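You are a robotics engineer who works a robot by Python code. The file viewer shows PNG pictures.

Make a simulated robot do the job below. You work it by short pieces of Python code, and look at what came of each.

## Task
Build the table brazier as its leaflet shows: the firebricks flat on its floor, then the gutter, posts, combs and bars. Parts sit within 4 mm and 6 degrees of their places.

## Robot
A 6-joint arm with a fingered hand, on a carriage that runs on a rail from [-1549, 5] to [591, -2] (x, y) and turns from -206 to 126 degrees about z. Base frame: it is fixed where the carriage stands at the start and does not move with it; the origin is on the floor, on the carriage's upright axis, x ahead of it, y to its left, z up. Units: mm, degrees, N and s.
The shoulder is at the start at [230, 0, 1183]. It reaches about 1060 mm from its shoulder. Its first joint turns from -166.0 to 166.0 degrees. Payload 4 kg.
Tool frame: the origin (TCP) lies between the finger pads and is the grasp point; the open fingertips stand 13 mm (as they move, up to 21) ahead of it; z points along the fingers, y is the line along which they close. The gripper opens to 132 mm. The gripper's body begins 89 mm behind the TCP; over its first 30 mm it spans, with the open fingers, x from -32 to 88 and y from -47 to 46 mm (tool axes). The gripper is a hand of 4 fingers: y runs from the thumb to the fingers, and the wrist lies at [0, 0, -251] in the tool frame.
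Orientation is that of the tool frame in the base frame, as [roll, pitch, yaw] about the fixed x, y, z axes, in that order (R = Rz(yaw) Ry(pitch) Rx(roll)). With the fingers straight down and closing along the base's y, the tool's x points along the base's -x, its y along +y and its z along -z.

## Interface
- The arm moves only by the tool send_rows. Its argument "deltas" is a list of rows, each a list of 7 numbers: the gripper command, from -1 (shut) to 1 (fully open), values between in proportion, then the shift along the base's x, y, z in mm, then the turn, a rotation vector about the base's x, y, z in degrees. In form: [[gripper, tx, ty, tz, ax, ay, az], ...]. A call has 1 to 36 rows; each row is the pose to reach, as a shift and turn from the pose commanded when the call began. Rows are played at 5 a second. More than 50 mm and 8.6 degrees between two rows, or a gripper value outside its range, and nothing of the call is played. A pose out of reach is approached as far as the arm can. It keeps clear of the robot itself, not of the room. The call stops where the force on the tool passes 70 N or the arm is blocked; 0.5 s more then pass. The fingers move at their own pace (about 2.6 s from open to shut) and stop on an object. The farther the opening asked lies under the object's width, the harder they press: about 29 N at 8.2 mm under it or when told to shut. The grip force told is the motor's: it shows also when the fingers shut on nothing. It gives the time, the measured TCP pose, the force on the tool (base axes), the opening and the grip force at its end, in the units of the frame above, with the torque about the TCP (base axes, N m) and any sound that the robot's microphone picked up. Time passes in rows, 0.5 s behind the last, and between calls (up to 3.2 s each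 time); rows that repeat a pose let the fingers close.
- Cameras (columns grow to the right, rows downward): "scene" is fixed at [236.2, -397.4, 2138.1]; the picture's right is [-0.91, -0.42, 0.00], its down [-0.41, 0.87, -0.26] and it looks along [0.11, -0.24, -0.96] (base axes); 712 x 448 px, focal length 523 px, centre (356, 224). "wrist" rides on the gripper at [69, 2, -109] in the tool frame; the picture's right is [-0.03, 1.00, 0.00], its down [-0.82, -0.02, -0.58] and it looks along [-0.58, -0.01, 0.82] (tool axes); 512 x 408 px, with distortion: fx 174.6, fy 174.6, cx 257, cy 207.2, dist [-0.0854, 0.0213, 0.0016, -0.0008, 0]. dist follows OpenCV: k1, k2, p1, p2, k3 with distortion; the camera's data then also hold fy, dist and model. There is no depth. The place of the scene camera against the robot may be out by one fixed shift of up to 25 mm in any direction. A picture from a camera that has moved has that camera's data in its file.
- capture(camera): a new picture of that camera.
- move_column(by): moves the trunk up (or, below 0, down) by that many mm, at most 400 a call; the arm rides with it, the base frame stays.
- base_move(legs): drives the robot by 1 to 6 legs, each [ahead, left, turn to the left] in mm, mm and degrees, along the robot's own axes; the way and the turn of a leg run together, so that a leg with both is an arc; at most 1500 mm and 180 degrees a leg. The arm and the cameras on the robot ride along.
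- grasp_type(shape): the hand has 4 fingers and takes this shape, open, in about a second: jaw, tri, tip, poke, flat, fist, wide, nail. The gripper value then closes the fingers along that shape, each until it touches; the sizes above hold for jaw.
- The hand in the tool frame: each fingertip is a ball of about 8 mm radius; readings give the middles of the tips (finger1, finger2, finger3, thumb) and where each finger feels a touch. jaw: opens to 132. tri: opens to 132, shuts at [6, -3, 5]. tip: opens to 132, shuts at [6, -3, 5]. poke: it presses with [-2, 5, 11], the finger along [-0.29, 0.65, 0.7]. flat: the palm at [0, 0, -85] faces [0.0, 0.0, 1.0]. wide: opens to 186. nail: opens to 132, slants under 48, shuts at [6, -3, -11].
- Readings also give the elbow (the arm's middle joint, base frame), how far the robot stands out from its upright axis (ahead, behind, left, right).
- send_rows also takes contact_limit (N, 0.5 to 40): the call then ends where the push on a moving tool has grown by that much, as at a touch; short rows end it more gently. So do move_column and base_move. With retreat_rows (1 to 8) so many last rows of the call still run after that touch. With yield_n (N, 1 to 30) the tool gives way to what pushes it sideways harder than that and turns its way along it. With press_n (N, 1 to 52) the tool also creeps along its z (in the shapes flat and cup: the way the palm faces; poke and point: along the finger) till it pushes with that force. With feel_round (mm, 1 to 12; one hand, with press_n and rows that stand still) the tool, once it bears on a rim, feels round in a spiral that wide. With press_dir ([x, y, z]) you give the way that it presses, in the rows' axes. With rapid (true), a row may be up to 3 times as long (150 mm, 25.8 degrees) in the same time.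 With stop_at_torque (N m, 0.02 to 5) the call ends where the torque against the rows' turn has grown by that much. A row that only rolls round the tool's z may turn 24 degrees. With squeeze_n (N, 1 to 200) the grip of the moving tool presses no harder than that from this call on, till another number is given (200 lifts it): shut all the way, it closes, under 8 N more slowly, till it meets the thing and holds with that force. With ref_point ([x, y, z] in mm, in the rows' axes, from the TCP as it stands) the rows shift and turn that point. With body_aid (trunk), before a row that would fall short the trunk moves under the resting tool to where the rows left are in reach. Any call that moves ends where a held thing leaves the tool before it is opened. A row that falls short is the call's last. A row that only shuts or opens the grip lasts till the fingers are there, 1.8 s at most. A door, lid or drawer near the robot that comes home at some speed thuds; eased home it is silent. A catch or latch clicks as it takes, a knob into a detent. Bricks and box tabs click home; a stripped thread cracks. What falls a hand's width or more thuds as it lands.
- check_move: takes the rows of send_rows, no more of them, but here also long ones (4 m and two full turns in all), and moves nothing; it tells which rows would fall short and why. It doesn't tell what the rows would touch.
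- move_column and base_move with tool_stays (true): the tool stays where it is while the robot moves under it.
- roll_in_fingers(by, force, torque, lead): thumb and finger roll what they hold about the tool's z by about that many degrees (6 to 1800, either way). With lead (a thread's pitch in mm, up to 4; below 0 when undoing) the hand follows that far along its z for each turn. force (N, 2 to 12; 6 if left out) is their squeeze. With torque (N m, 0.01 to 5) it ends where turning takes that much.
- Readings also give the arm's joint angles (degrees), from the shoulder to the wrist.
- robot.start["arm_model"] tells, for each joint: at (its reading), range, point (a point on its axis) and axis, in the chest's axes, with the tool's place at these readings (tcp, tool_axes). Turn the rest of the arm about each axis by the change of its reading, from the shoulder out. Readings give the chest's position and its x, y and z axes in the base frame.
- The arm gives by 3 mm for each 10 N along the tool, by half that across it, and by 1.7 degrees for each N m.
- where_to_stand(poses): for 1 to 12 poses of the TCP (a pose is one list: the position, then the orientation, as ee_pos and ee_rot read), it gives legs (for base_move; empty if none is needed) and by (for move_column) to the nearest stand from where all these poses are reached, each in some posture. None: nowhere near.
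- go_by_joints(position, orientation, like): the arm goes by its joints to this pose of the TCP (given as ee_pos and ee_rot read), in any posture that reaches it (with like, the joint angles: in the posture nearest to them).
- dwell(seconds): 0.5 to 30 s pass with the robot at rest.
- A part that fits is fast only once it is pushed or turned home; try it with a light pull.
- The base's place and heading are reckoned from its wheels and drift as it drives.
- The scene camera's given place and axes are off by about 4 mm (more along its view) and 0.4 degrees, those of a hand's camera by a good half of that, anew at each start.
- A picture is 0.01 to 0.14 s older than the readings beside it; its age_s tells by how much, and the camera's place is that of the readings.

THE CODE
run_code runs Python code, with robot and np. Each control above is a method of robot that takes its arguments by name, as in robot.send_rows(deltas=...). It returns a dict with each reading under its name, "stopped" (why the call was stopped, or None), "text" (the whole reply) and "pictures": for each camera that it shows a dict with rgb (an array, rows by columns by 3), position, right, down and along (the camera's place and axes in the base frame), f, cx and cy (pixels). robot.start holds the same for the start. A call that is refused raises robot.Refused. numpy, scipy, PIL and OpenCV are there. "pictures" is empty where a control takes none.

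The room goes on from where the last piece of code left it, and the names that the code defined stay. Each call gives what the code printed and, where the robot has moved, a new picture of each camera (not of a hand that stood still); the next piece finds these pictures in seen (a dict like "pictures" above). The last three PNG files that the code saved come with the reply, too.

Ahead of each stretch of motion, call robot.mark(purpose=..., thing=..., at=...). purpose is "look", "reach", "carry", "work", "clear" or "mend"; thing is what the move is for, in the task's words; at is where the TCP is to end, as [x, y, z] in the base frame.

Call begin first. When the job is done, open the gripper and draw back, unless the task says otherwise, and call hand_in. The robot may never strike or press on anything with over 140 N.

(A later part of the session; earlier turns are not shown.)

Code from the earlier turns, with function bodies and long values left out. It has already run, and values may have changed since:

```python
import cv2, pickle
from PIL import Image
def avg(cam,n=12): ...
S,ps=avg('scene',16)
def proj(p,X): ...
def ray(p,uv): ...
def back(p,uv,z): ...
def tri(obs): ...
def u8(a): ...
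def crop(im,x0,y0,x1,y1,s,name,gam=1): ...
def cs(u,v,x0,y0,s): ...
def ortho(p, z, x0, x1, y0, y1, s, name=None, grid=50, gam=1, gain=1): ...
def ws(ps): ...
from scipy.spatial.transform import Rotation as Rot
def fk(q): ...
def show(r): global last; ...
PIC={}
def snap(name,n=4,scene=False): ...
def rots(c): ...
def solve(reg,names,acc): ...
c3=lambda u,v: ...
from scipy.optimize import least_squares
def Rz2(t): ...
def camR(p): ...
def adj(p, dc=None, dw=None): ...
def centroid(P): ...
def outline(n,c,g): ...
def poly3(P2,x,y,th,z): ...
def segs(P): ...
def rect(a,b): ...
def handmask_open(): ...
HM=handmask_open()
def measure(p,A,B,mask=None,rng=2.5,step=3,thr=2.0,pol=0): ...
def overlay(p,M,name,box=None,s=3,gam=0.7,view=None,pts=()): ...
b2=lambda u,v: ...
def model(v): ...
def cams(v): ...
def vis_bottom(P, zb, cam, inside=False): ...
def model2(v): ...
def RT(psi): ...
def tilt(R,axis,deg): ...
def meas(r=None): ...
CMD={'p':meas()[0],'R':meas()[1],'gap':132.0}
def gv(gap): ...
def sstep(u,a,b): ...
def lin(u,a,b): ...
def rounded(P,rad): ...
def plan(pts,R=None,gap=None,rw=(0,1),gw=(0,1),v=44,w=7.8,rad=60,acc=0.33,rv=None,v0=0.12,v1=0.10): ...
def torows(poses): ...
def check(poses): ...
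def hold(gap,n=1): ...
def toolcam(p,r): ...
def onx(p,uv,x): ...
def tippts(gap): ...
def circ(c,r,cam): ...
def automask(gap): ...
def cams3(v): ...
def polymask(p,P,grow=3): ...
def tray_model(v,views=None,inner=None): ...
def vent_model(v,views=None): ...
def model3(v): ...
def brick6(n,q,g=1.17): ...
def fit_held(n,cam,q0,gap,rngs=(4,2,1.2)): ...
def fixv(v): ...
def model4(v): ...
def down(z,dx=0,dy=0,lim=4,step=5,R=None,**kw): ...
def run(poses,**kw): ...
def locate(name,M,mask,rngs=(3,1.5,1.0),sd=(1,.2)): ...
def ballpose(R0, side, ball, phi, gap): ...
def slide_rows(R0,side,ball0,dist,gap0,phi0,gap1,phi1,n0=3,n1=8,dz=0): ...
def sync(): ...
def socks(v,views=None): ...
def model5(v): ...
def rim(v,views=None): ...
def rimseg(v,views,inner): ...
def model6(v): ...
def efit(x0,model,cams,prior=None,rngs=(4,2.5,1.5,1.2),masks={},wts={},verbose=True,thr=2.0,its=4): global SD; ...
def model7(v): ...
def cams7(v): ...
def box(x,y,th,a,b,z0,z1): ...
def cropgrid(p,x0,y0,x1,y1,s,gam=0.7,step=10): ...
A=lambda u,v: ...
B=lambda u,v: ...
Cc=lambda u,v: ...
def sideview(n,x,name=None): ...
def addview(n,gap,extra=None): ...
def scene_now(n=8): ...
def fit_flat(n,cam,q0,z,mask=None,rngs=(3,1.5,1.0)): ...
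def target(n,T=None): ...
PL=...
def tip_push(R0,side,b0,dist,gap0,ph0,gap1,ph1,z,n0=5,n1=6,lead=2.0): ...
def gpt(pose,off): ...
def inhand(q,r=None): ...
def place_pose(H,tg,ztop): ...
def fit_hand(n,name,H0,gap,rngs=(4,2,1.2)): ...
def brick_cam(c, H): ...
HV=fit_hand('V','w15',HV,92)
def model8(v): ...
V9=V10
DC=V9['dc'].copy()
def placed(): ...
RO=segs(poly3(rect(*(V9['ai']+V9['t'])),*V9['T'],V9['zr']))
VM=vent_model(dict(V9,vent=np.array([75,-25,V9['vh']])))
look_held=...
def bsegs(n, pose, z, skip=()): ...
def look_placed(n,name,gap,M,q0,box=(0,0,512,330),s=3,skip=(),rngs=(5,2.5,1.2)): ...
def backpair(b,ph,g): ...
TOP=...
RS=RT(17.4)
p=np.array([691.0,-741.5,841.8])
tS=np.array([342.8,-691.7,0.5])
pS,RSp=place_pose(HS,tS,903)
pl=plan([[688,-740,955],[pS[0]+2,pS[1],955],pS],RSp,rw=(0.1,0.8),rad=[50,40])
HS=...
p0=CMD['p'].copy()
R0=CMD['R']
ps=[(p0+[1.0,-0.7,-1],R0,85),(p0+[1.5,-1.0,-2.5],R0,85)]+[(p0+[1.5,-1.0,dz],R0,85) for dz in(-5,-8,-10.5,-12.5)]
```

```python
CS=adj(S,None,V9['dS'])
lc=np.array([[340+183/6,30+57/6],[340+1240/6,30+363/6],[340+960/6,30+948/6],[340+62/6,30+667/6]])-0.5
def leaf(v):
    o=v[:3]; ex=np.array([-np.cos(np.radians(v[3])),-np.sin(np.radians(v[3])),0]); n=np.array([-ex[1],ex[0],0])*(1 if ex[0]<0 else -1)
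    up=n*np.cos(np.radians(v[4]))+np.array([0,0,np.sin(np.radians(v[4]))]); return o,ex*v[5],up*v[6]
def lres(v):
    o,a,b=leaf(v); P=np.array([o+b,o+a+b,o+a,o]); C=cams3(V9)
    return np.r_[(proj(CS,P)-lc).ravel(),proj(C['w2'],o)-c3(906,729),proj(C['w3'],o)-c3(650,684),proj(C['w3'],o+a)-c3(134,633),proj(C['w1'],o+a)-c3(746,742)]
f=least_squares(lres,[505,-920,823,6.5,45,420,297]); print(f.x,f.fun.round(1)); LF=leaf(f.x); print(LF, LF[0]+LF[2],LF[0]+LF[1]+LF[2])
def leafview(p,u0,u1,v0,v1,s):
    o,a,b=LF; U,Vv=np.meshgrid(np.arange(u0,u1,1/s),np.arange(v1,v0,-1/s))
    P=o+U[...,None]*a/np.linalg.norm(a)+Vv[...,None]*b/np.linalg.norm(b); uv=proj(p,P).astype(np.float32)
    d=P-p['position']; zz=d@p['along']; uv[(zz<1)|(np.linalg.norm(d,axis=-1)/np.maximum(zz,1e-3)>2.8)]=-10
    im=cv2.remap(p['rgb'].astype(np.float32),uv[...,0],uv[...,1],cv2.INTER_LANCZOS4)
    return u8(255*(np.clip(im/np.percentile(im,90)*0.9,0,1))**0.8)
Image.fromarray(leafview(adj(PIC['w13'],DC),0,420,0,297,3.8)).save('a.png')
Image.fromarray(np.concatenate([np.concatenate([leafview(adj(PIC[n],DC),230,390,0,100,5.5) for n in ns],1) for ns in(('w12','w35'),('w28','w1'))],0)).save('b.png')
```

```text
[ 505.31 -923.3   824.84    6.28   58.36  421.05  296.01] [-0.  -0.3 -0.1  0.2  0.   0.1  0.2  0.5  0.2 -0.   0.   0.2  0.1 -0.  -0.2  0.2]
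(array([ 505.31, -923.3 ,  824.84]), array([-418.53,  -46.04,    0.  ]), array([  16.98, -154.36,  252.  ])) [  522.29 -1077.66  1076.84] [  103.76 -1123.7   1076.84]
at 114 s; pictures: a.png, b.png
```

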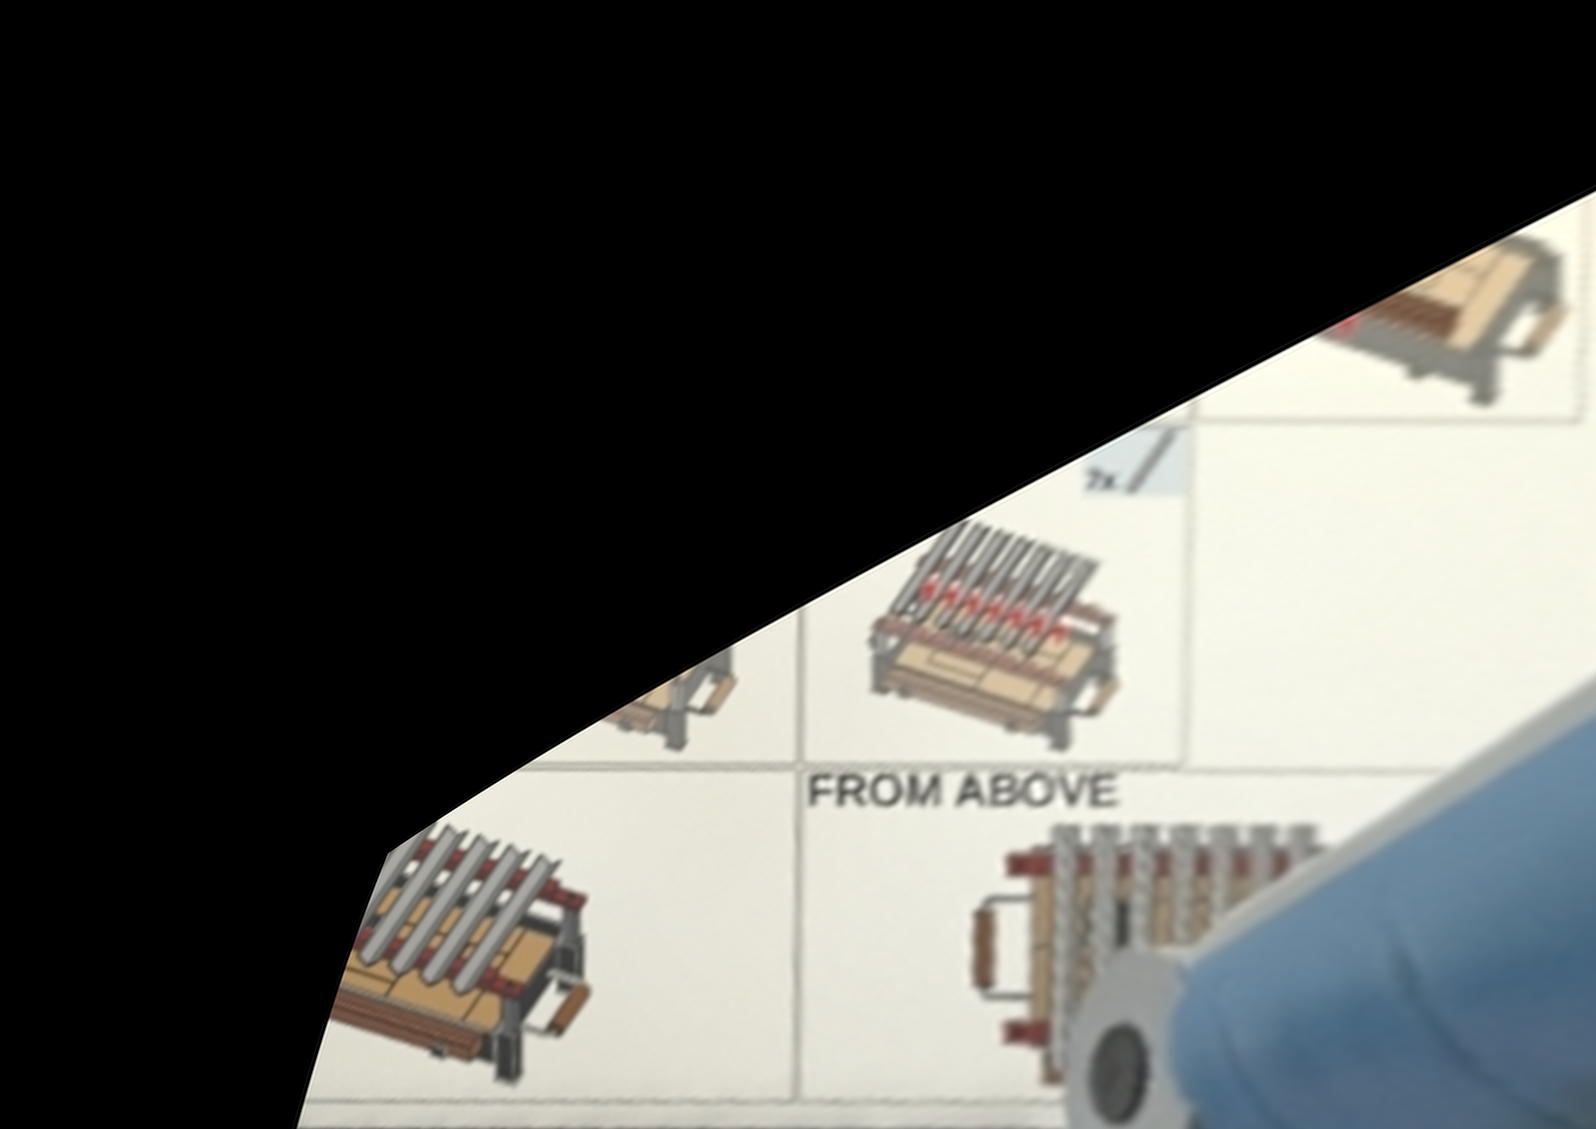

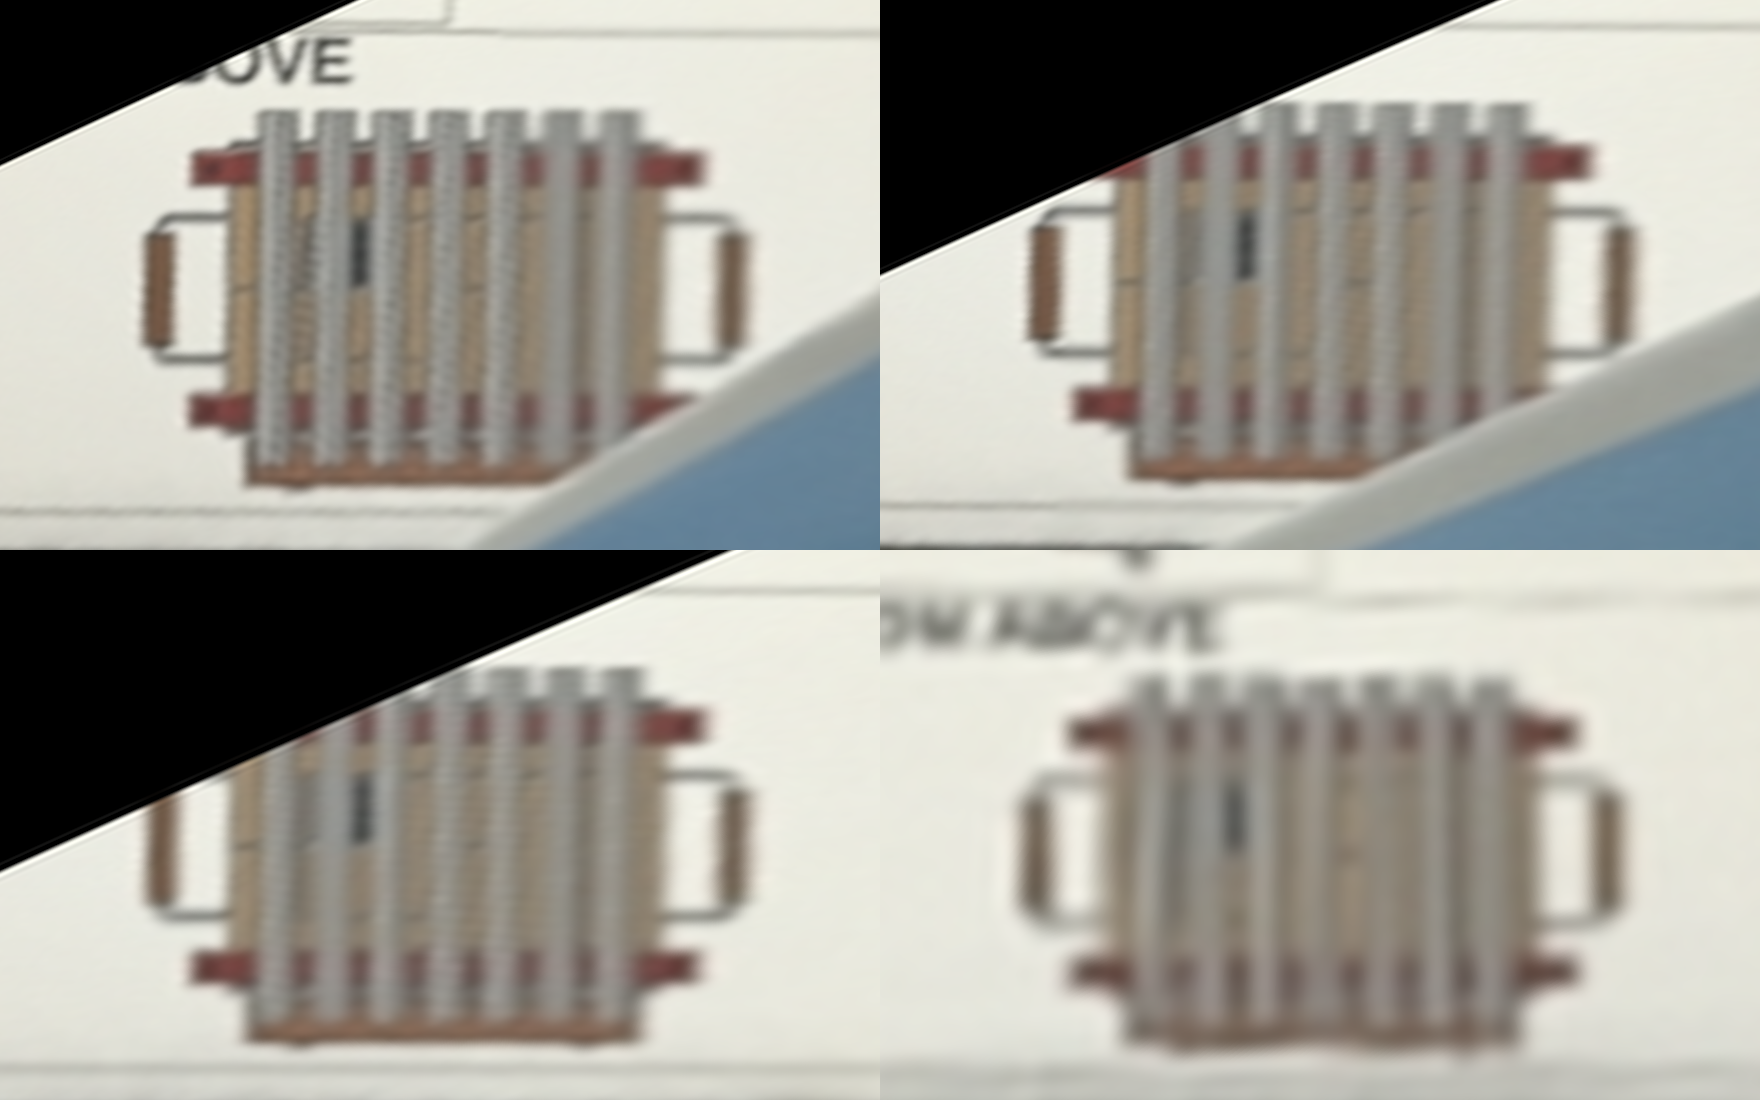

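```python
C=cams3(V9)
a=overlay(C['S'],[],None,(480,155,640,305),6); b=overlay(C['w1'],[],None,(60,160,260,280),4.8); c=overlay(C['w2'],[],None,(0,145,130,250),4.8)
Image.fromarray(a).save('a.png')
im=np.zeros((580,1590,3),np.uint8); im[:b.shape[0],:b.shape[1]]=b; im[:c.shape[0],962:962+c.shape[1]]=c; Image.fromarray(im).save('b.png')
c21=locate('w21',TOP+placed()[:14],automask(92)|polymask(adj(PIC['w21'],DC),brick6('P',[262.7,-655,925.8,0,0,0]),4)); c29=locate('w29',[RO[1],RO[2],RO[0]]+socks(V9)+VM,automask(64))
d=overlay(c21,[],None,(130,0,230,100),7,0.55); e=overlay(c29,[],None,(150,100,250,200),7,0.55)
Image.fromarray(np.concatenate([d,e],1)).save('c.png')
```

```text
{'c': (199, 0.2)}
  d [-0.24, 0.52, 0.68, 0.03, -0.03, 0.05] +- [0.5, 0.2, 0.2, 0.1, 0.1, 0.0]
{'c': (147, 0.21)}
  d [0.29, -0.98, -0.84, 0.2, -0.06, -0.08] +- [0.3, 0.3, 0.3, 0.1, 0.1, 0.0]
at 114 s; pictures: a.png, b.png, c.png
```

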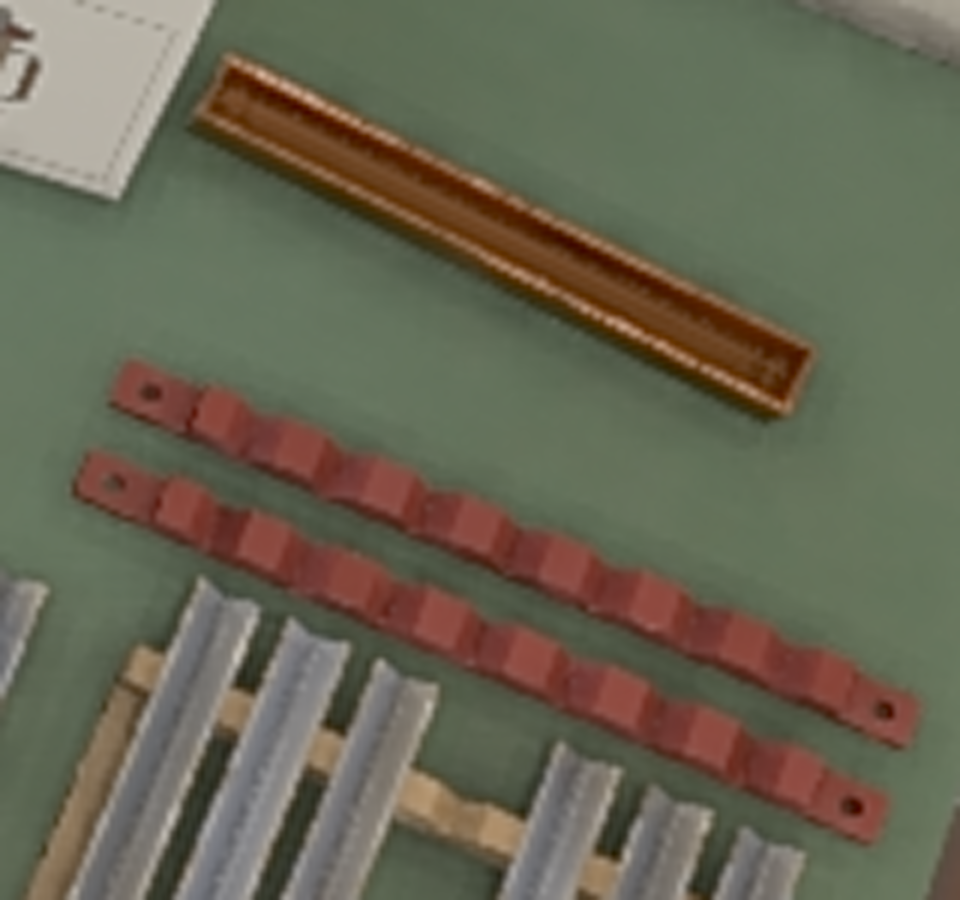

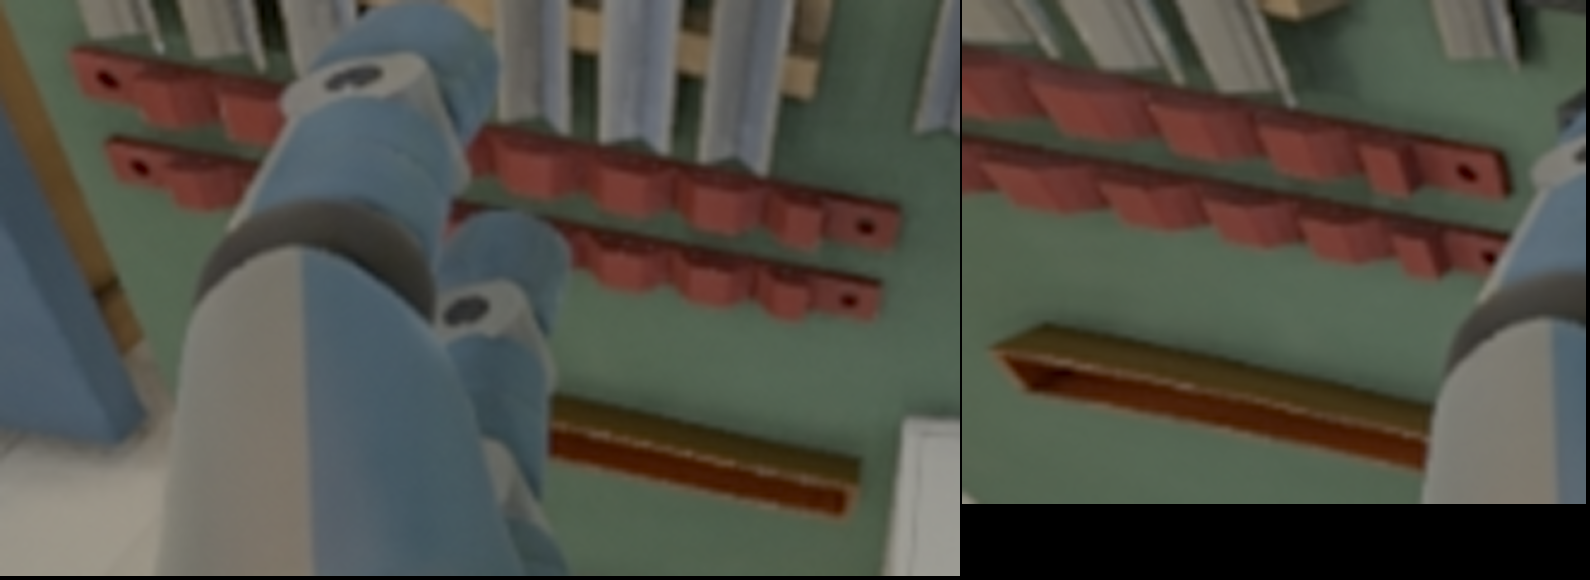

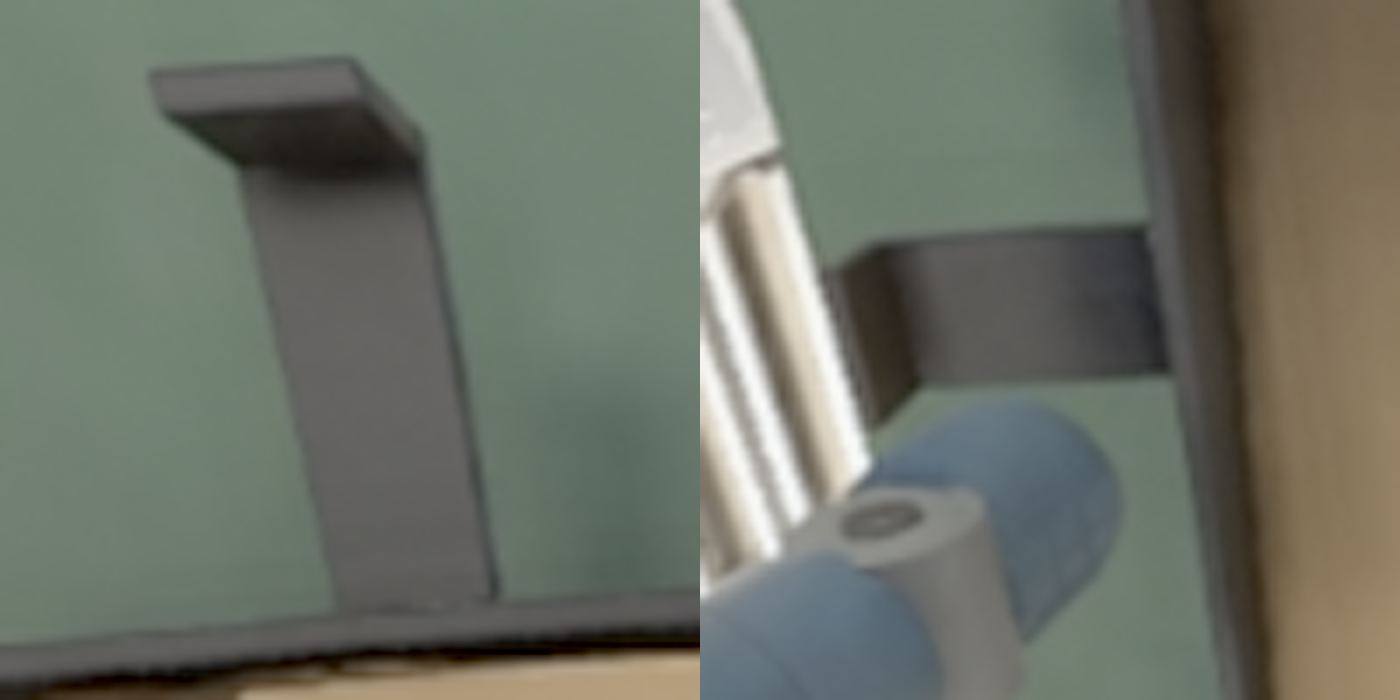

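```python
sA=lambda u,v: (C['S'],cs(u,v,480,155,6)); w1B=lambda u,v:(C['w1'],cs(u,v,60,160,4.8)); w2B=lambda u,v:(C['w2'],cs(u-962,v,0,145,4.8))
for nm,o in dict(gutLF=[sA(198,113),w1B(855,484)],gutLB=[sA(230,55),w1B(848,517)],gutRF=[sA(792,413),w2B(993,349)],gutRB=[sA(817,351),w2B(1029,391)],
  gutLFb=[sA(192,127),w1B(860,461)],gutRFb=[sA(775,420),w2B(1045,324)],
  h1L=[sA(113,482),w1B(865,226),w2B(1466,173)],h2L=[sA(151,391),w1B(848,299),w2B(1489,257)],h1R=[sA(852,806),w1B(106,77)],h2R=[sA(884,709),w1B(139,166)],
  t1=[sA(185,503),w1B(799,229),w2B(1390,175)]).items(): print(nm,tri(o))
# brackets: arm top at za, lip from yl to yl+t up to zl, at x = +-xb, half width hw (in the brazier's frame)
def brk(v):
    M=[]; T=V9['T']
    def P(x,y,z): return np.r_[T[:2]+Rz2(T[2])@np.array([x,y]),z]
    for sx,vw in((-1,['c21','w2','w1']),(1,['c21','w2','w3','c29'])):
        x0,x1=sx*v['xb']-v['hw'],sx*v['xb']+v['hw']; yl=v['yl']
        M+=[(P(x0,108,v['za']),P(x0,yl,v['za']),vw),(P(x1,108,v['za']),P(x1,yl,v['za']),vw)]
        M+=[s+(vw+['S'],) for s in segs(np.array([P(x0,yl,v['zl']),P(x1,yl,v['zl']),P(x1,yl+3,v['zl']),P(x0,yl+3,v['zl'])]))]
        M+=[(P(x0,yl,v['za']),P(x0,yl,v['zl']),vw if sx<0 else ['c29'])]
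    return M
print(tri([(c21,cs(150,72,130,0,7)),(C['S'],cs(440,632,280,150,4))]),tri([(c21,cs(165,113,130,0,7)),(C['S'],cs(441,628,280,150,4))]))
print(tri([(C['w2'],c3(1120,124)),(C['w1'],c3(1310,203))]),tri([(C['w2'],c3(1083,108)),(C['w1'],c3(1272,186))]),tri([(C['w2'],c3(1120,124)),(C['S'],cs(140,490,280,150,4))]))
print([back(c29,cs(u-700,v,150,100,7),z) for u,v in((880,247),(918,387)) for z in(850,855,860)])
print([back(c21,cs(u,v,130,0,7),z) for u,v in((240,168),(335,600),(420,165)) for z in(850,855,860)])
```

```text
gutLF (array([   69.28, -1018.07,   833.51]), [array([0.5, 0. ]), array([ 0.4, -0.1])])
gutLB (array([   68.24, -1047.96,   835.82]), [array([-0.3, -0. ]), array([-0.3,  0.1])])
gutRF (array([-208.67, -993.49,  840.64]), [array([-0. , -0.4]), array([-0.4, -0.3])])
gutRB (array([ -210.44, -1024.  ,   840.34]), [array([-0., -0.]), array([-0., -0.])])
gutLFb (array([   69.04, -1017.02,   818.46]), [array([-0.2, -0. ]), array([-0.2,  0. ])])
gutRFb (array([-210.58, -995.77,  819.68]), [array([0. , 0.1]), array([0.1, 0.1])])
h1L (array([  42.97, -845.19,  827.35]), [array([0.2, 0.2]), array([0.1, 0.4]), array([ 0.3, -0.2])])
h2L (array([  42.38, -890.03,  827.14]), [array([0.1, 0.4]), array([-0. ,  0.5]), array([ 0.4, -0.1])])
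h1R (array([-290.68, -844.61,  824.69]), [array([0.1, 0.4]), array([0.4, 0.5])])
h2R (array([-290.62, -890.35,  824.62]), [array([0.1, 0.4]), array([0.4, 0.3])])
t1 (array([  13.77, -848.21,  834.14]), [array([-0.1, -0.3]), array([-0.2,  0.2]), array([-0.2, -0.5])])
(array([ 221.67, -549.5 ,  907.64]), [array([  4.6, -10.7]), array([ 2. , -0.7])]) (array([ 222.21, -551.77,  908.56]), [array([  4.5, -10.3]), array([ 1.9, -0.7])])
(array([ 684.66, -376.97,  321.61]), [array([-0.1,  0.2]), array([ 0.2, -0.2])]) (array([ 645.04, -366.34,  292.11]), [array([-0. ,  0.1]), array([ 0.1, -0.1])]) (array([ 424.93, -549.68,  894.11]), [array([-0.2, -0.5]), array([-0.1, -0.2])])
[array([ 423.04, -537.82,  850.  ]), array([ 424.07, -540.15,  855.  ]), array([ 425.1 , -542.49,  860.  ]), array([ 403.51, -537.93,  850.  ]), array([ 405.11, -540.27,  855.  ]), array([ 406.72, -542.6 ,  860.  ])]
[array([ 200.76, -543.08,  850.  ]), array([ 202.66, -544.36,  855.  ]), array([ 204.56, -545.64,  860.  ]), array([ 200.17, -583.6 ,  850.  ]), array([ 202.09, -583.77,  855.  ]), array([ 204.01, -583.93,  860.  ]), array([ 220.5 , -543.89,  850.  ]), array([ 221.86, -545.15,  855.  ]), array([ 223.22, -546.41,  860.  ])]
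at 114 s; pictures: none, as the robot has not moved
```

```python
print(tri([(c21,cs(150,72,130,0,7)),(C['S'],cs(462,641,280,150,4)),(C['w1'],c3(1272,186))]),tri([(c21,cs(355,57,130,0,7)),(C['S'],cs(437,630,280,150,4)),(C['w1'],c3(1310,201))]))
CB={'c21':c21,'c29':c29,**{k:C[k] for k in('S','w1','w2','w3')}}
VB=efit(dict(xb=100.,hw=8.,yl=143.,za=872.,zl=884.),brk,lambda v:CB,None,rngs=(5,3,2,1.2),masks={'c29':automask(64),'w1':HM,'w2':HM})
M=brk(VB)
a=overlay(c21,M,None,(130,0,230,100),5,0.55); b=overlay(c29,M,None,(150,100,250,200),5,0.55); c=overlay(C['w2'],M,None,(310,10,410,110),5,0.55); d=overlay(C['w1'],M,None,(360,30,460,130),5,0.55)
Image.fromarray(np.concatenate([np.concatenate([a,b],1),np.concatenate([c,d],1)],0)).save('a.png')
```

```text
(array([ 210.17, -547.99,  888.49]), [array([1.1, 2.2]), array([0.1, 0.5]), array([0.6, 0.2])]) (array([ 227.18, -548.01,  889.15]), [array([0. , 2.1]), array([-0.1,  0.2]), array([ 0.5, -0.3])])
{'c21': (97, 0.09), 'c29': (26, 0.22), 'S': (16, 0.55), 'w1': (38, 0.29), 'w2': (45, 0.4), 'w3': (11, 0.54)}
  xb 100.59 +- 0.1
  hw 10.19 +- 0.0
  yl 140.96 +- 0.2
  za 874.31 +- 0.1
  zl 887.75 +- 0.5
at 114 s; pictures: a.png
```

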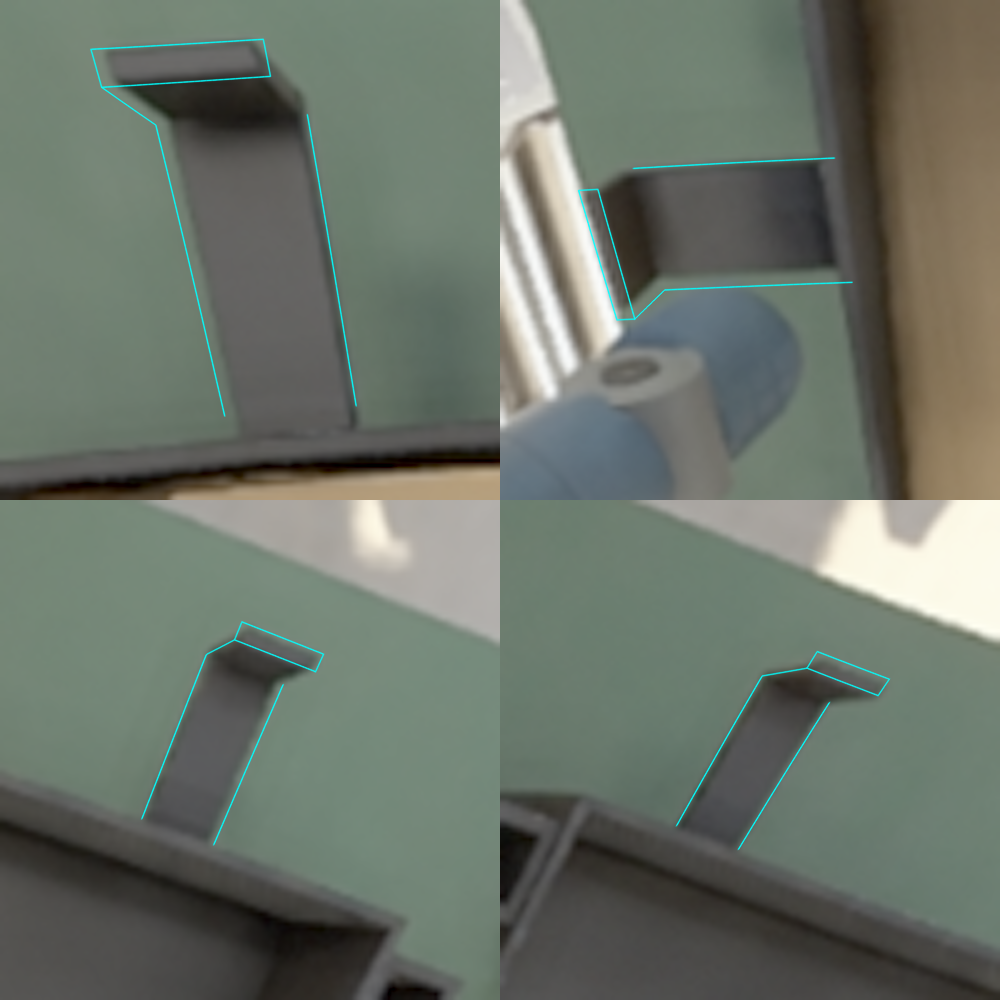

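```python
robot.mark(purpose='reach',thing='gutter',at=[-70,-1021,841])
run(plan([CMD['p']+[3,-8,62],[425,-850,965]],RT(-5),50,rw=(0.2,1),gw=(0.15,1),rad=45))
def slide_base(d):
    h=np.radians(last['robot x, y, heading'][2]); b0=np.array(last['robot x, y, heading'])
    r=show(robot.base_move(legs=[[float(d*np.cos(h)),float(-d*np.sin(h)),0]]))
    dh=r['robot x, y, heading'][2]-b0[2]
    if abs(dh)>0.15: CMD['R']=tilt(CMD['R'],[0,0,1],dh)
    CMD['p']=CMD['p']+np.r_[np.array(r['robot x, y, heading'][:2])-b0[:2],0]
    CMD['p']=sync(); return r
slide_base(-500)
snap('w36',8,True)
_=overlay(adj(PIC['w36'],DC),box(-70.5,-1021,-5,140,15.5,821,840),'a.png',s=3,pts=[[43,-845.2,826.5],[42.4,-890,826.5],[-290.7,-844.6,826],[-290.6,-890.3,826]])
```

```text
time: 116.0 | ee_pos: [425.3, -849.8, 965.1] | ee_rot: [-179.9, 0.4, -4.9] | wrist_force: [0.4, 0.2, 0.6] | wrist_torque: [0.04, 0.01, 0.0] | finger_gap: 42.9 | grip_force: 0.0 | joint angles: [29.9, 34.2, 0.0, 92.9, -0.5, 53.0, -9.7] | joints allow a turn about the tool's z of: [180.0, -160.0] | robot x, y, heading: [507.0, -0.1, -75.0]
   cmd [ 425. -850.  965.] off [0.3 0.2 0.1] tips [[18.1, 24.0, 3.7], [-18.4, 24.0, 1.9], [-18.8, -24.7, 4.6], [17.2, -27.8, 4.5]]
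time: 119.0 | ee_pos: [-72.5, -849.3, 965.6] | ee_rot: [180.0, 0.4, -4.9] | wrist_force: [-0.1, 0.5, 0.2] | wrist_torque: [0.01, 0.01, -0.01] | finger_gap: 50.1 | grip_force: 0.0 | joint angles: [29.9, 34.1, 0.0, 93.1, -0.5, 52.9, -9.8] | robot x, y, heading: [6.2, -1.2, -75.0]
   sync [ -72.33 -848.36  966.  ] was [ -75.8 -851.1  965. ]
at 119 s; pictures: scene, wrist, a.png
```

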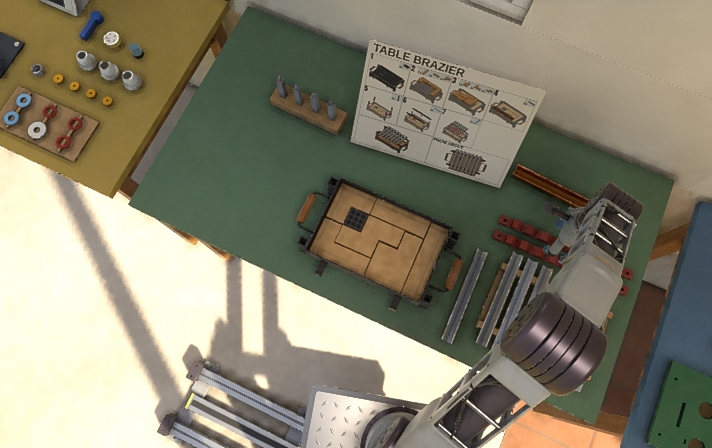

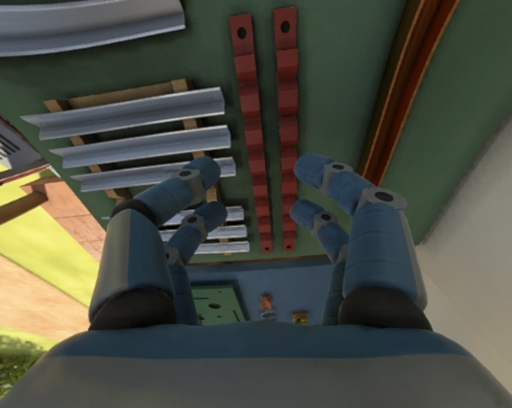

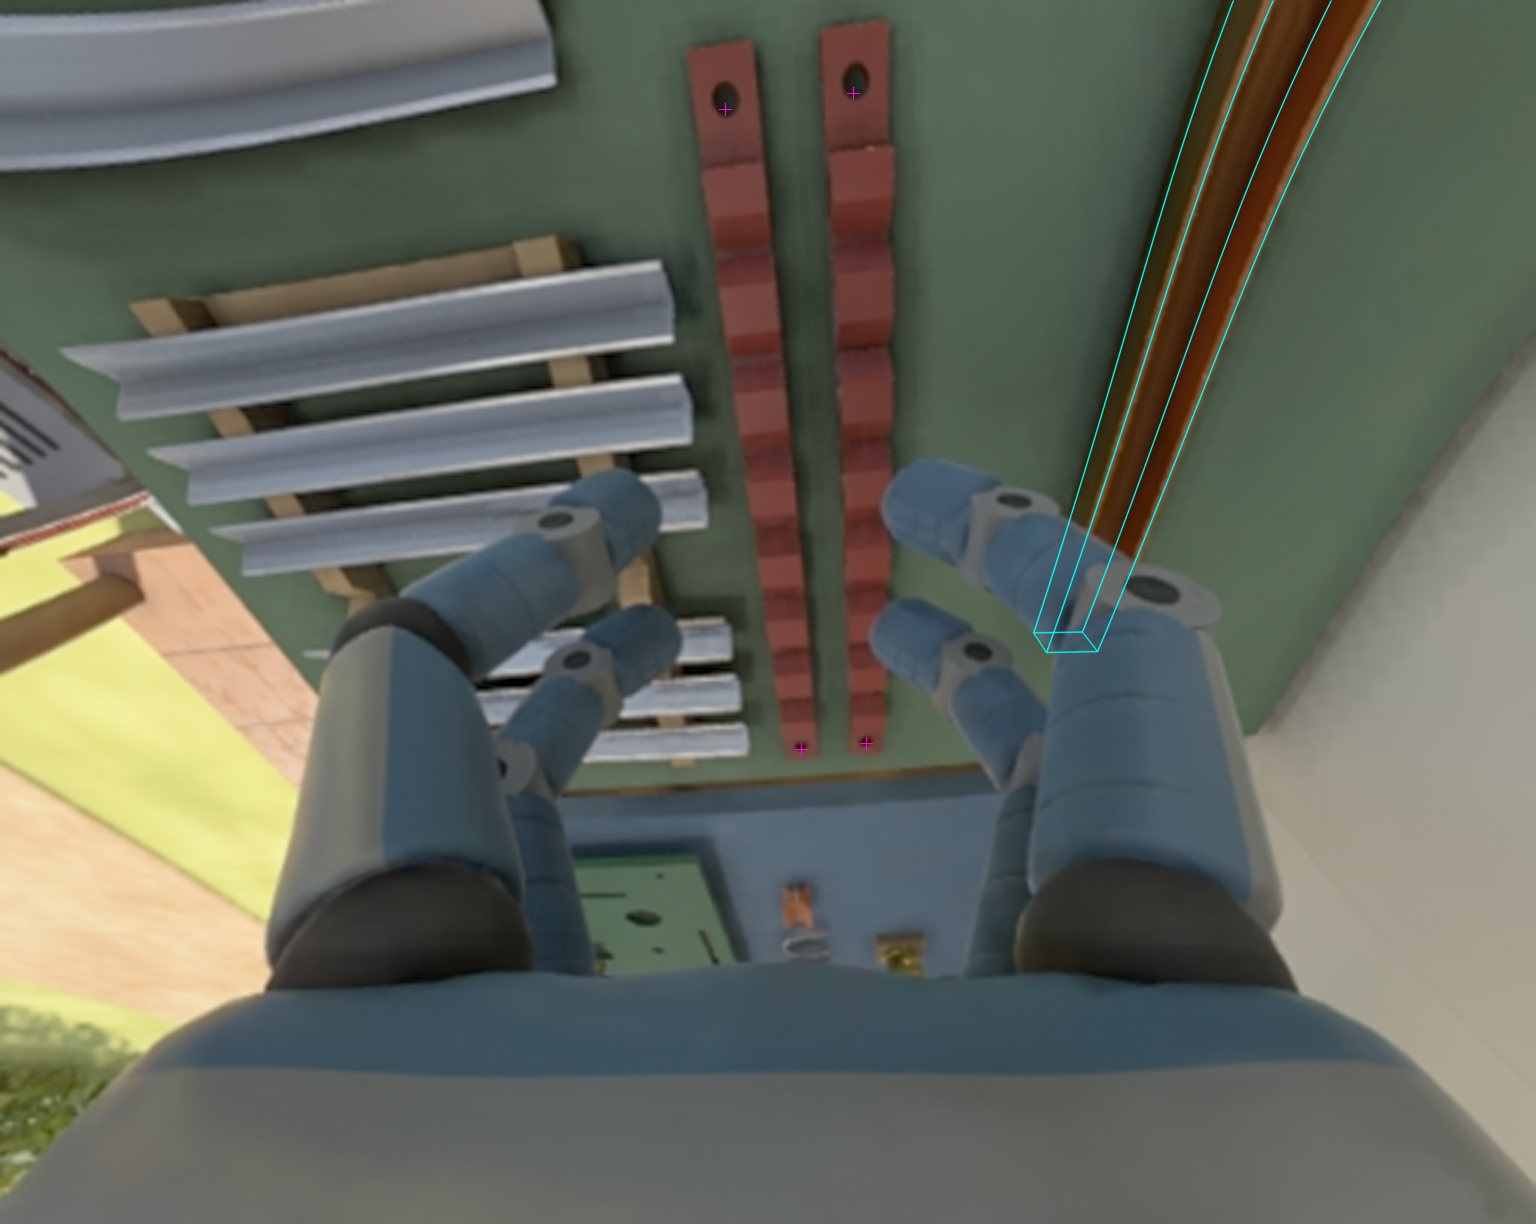

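```python
def gutm(v,views=None):
    T=poly3(rect(v['a'],v['b']),*v['p'],v['z']); B=poly3(rect(v['a'],v['b']),*v['p'],v.get('z0',821.))
    return [s+(views,) for s in segs(T)]+[segs(B)[2]+(views,)]
VG=efit(dict(p=[-70.5,-1021,-5],a=140.,b=15.5,z=840.,d=[-3.3,0,0,0,0,0]),lambda v:[(m[0],m[1],['S','w1','w2','w36']) for i,m in enumerate(gutm(v)) if i!=2],
  lambda v:{'S':C['S'],'w1':C['w1'],'w2':C['w2'],'w36':adj(PIC['w36'],DC,v['d'])},dict(d=([-3.3,0,0,0,0,0],[.5,1.5,.6,.12,.12,.2])),rngs=(2.5,1.5,1),masks={'w1':HM,'w2':HM,'w36':automask(50)})
RG=RT(VG['p'][2]); g=np.r_[VG['p'][:2]-VG['d'][:2]]
pl=plan([[g[0],g[1]+8,950],[g[0],g[1],885]],RG,48,rad=55)
if 'every row' in check(pl+[(np.r_[g,840],RG,48)]):
    run(pl); snap('w37',6,True)
    v=dict(VG,p=np.r_[g,VG['p'][2]]); _=overlay(adj(PIC['w37'],DC),gutm(v),'a.png',(130,0,390,300),s=4)
```

```text
{'S': (78, 0.11), 'w1': (41, 0.68), 'w2': (55, 0.08), 'w36': (48, 0.11)}
  p [-73.08, -1019.63, -4.28] +- [0.8, 0.3, 0.1]
  a 140.36 +- 0.7
  b 18.06 +- 0.3
  z 838.17 +- 0.6
  d [-3.29, 0.73, -0.27, 0.06, 0.01, 0.09] +- [0.5, 0.8, 0.6, 0.1, 0.1, 0.1]
9 rows: every row is in reach
fingertips at the last pose, as now bent (base frame): [[-54.0, -1055.0, 835.0], [-90.0, -1052.0, 835.0], [-85.0, -987.0, 834.0], [-49.0, -989.0, 835.0]]
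time: 121.2 | ee_pos: [-69.3, -1020.9, 884.3] | ee_rot: [-179.8, 0.4, -4.4] | wrist_force: [-0.2, 0.9, 0.4] | wrist_torque: [0.0, -0.03, 0.01] | finger_gap: 49.2 | grip_force: 0.0 | joint angles: [26.4, 63.5, 0.0, 48.0, -0.4, 68.7, -6.8] | joints allow a turn about the tool's z of: [180.0, -160.0] | robot x, y, heading: [5.7, -1.2, -75.0]
   cmd [  -69.78 -1020.36   885.  ] off [ 0.48 -0.54 -0.7 ] tips [[18.3, 32.0, 5.5], [-18.3, 31.9, 4.3], [-18.5, -32.0, 6.0], [18.5, -32.9, 5.1]]
at 121 s; pictures: scene, wrist, a.png
```

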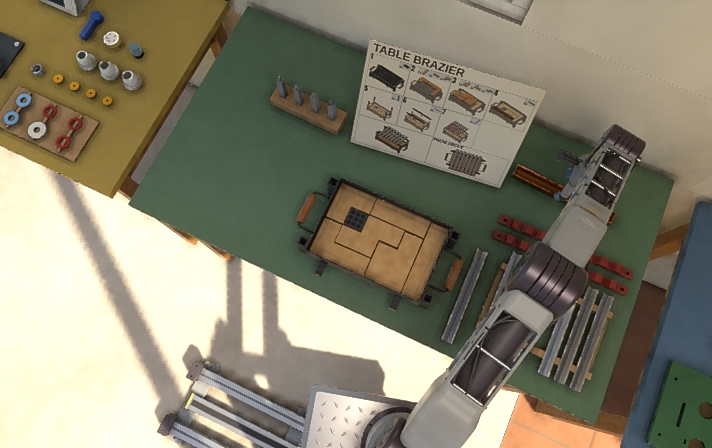

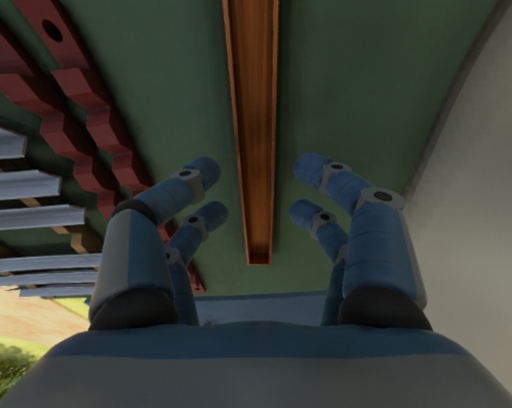

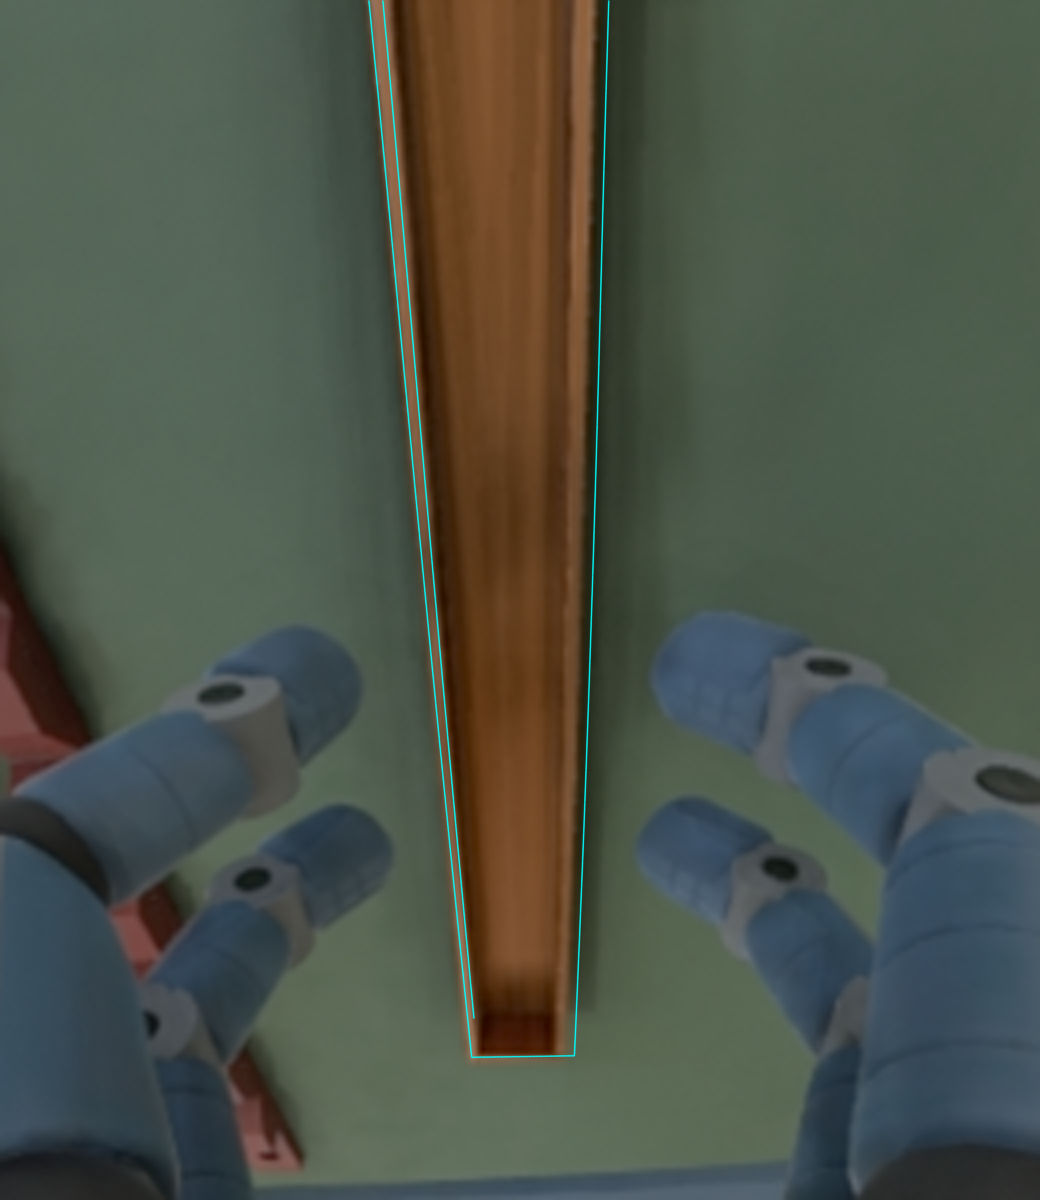

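```python
def redness(p):
    q=dict(p); r=np.asarray(p['rgb'],np.float32); g=(r[...,0]-r[...,1])/(r.sum(-1)+30)*500+128; q['rgb']=np.repeat(g[...,None],3,-1); return q
def gm2(v):
    T=segs(poly3(rect(v['a'],v['b']),*v['p'],v['z'])); B=segs(poly3(rect(v['a'],v['b']),*v['p'],821.))
    return [T[0]+(['S','w1','w2','w36','w37'],),T[2]+(['w37'],),T[3]+(['w37','S','w2'],),T[1]+(['S','w1'],),B[2]+(['S','w1','w2','w36'],)]
VG=efit(dict(p=[-72,-1020,-4.6],a=140.,b=16.5,z=841.,d=[-3.3,0,0,0,0,0],e=np.zeros(6)),gm2,
  lambda v:{'S':redness(C['S']),'w1':redness(C['w1']),'w2':redness(C['w2']),'w36':redness(adj(PIC['w36'],DC,v['d'])),'w37':redness(adj(PIC['w37'],DC,v['d']+v['e']))},
  dict(d=([-3.3,0,0,0,0,0],[.7,1.5,.6,.12,.12,.2]),e=(0,[.6,.6,.6,.12,.12,.12])),rngs=(3,2,1.2),masks={'w1':HM,'w2':HM,'w36':automask(50),'w37':automask(48)})
c37=adj(PIC['w37'],DC,VG['d']+VG['e'])
a=overlay(c37,gutm(VG),None,(200,0,310,290),s=4); b=overlay(C['S'],gutm(VG),None,(505,155,625,235),s=9)
im=np.zeros((1160,440+1080,3),np.uint8); im[:,:440]=a; im[:720,440:]=b; Image.fromarray(im).save('a.png')
print('tcp in my frame',brick_cam(c37,HV)[1],'cmd',CMD['p'])
```

```text
{'S': (71, 0.18), 'w1': (41, 0.41), 'w2': (55, 0.69), 'w36': (47, 0.09), 'w37': (80, 0.17)}
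  p [-75.82, -1023.65, -4.39] +- [0.8, 0.2, 0.1]
  a 142.65 +- 0.8
  b 18.35 +- 0.1
  z 831.86 +- 0.5
  d [-3.21, -2.97, -0.97, 0.06, -0.05, 0.08] +- [0.7, 0.7, 0.5, 0.1, 0.1, 0.1]
  e [-0.01, -1.48, -0.43, -0.17, -0.04, 0.02] +- [0.6, 0.4, 0.6, 0.1, 0.1, 0.1]
tcp in my frame [  -73.18 -1025.08   883.26] cmd [  -69.78 -1020.36   885.  ]
at 121 s; pictures: a.png
```

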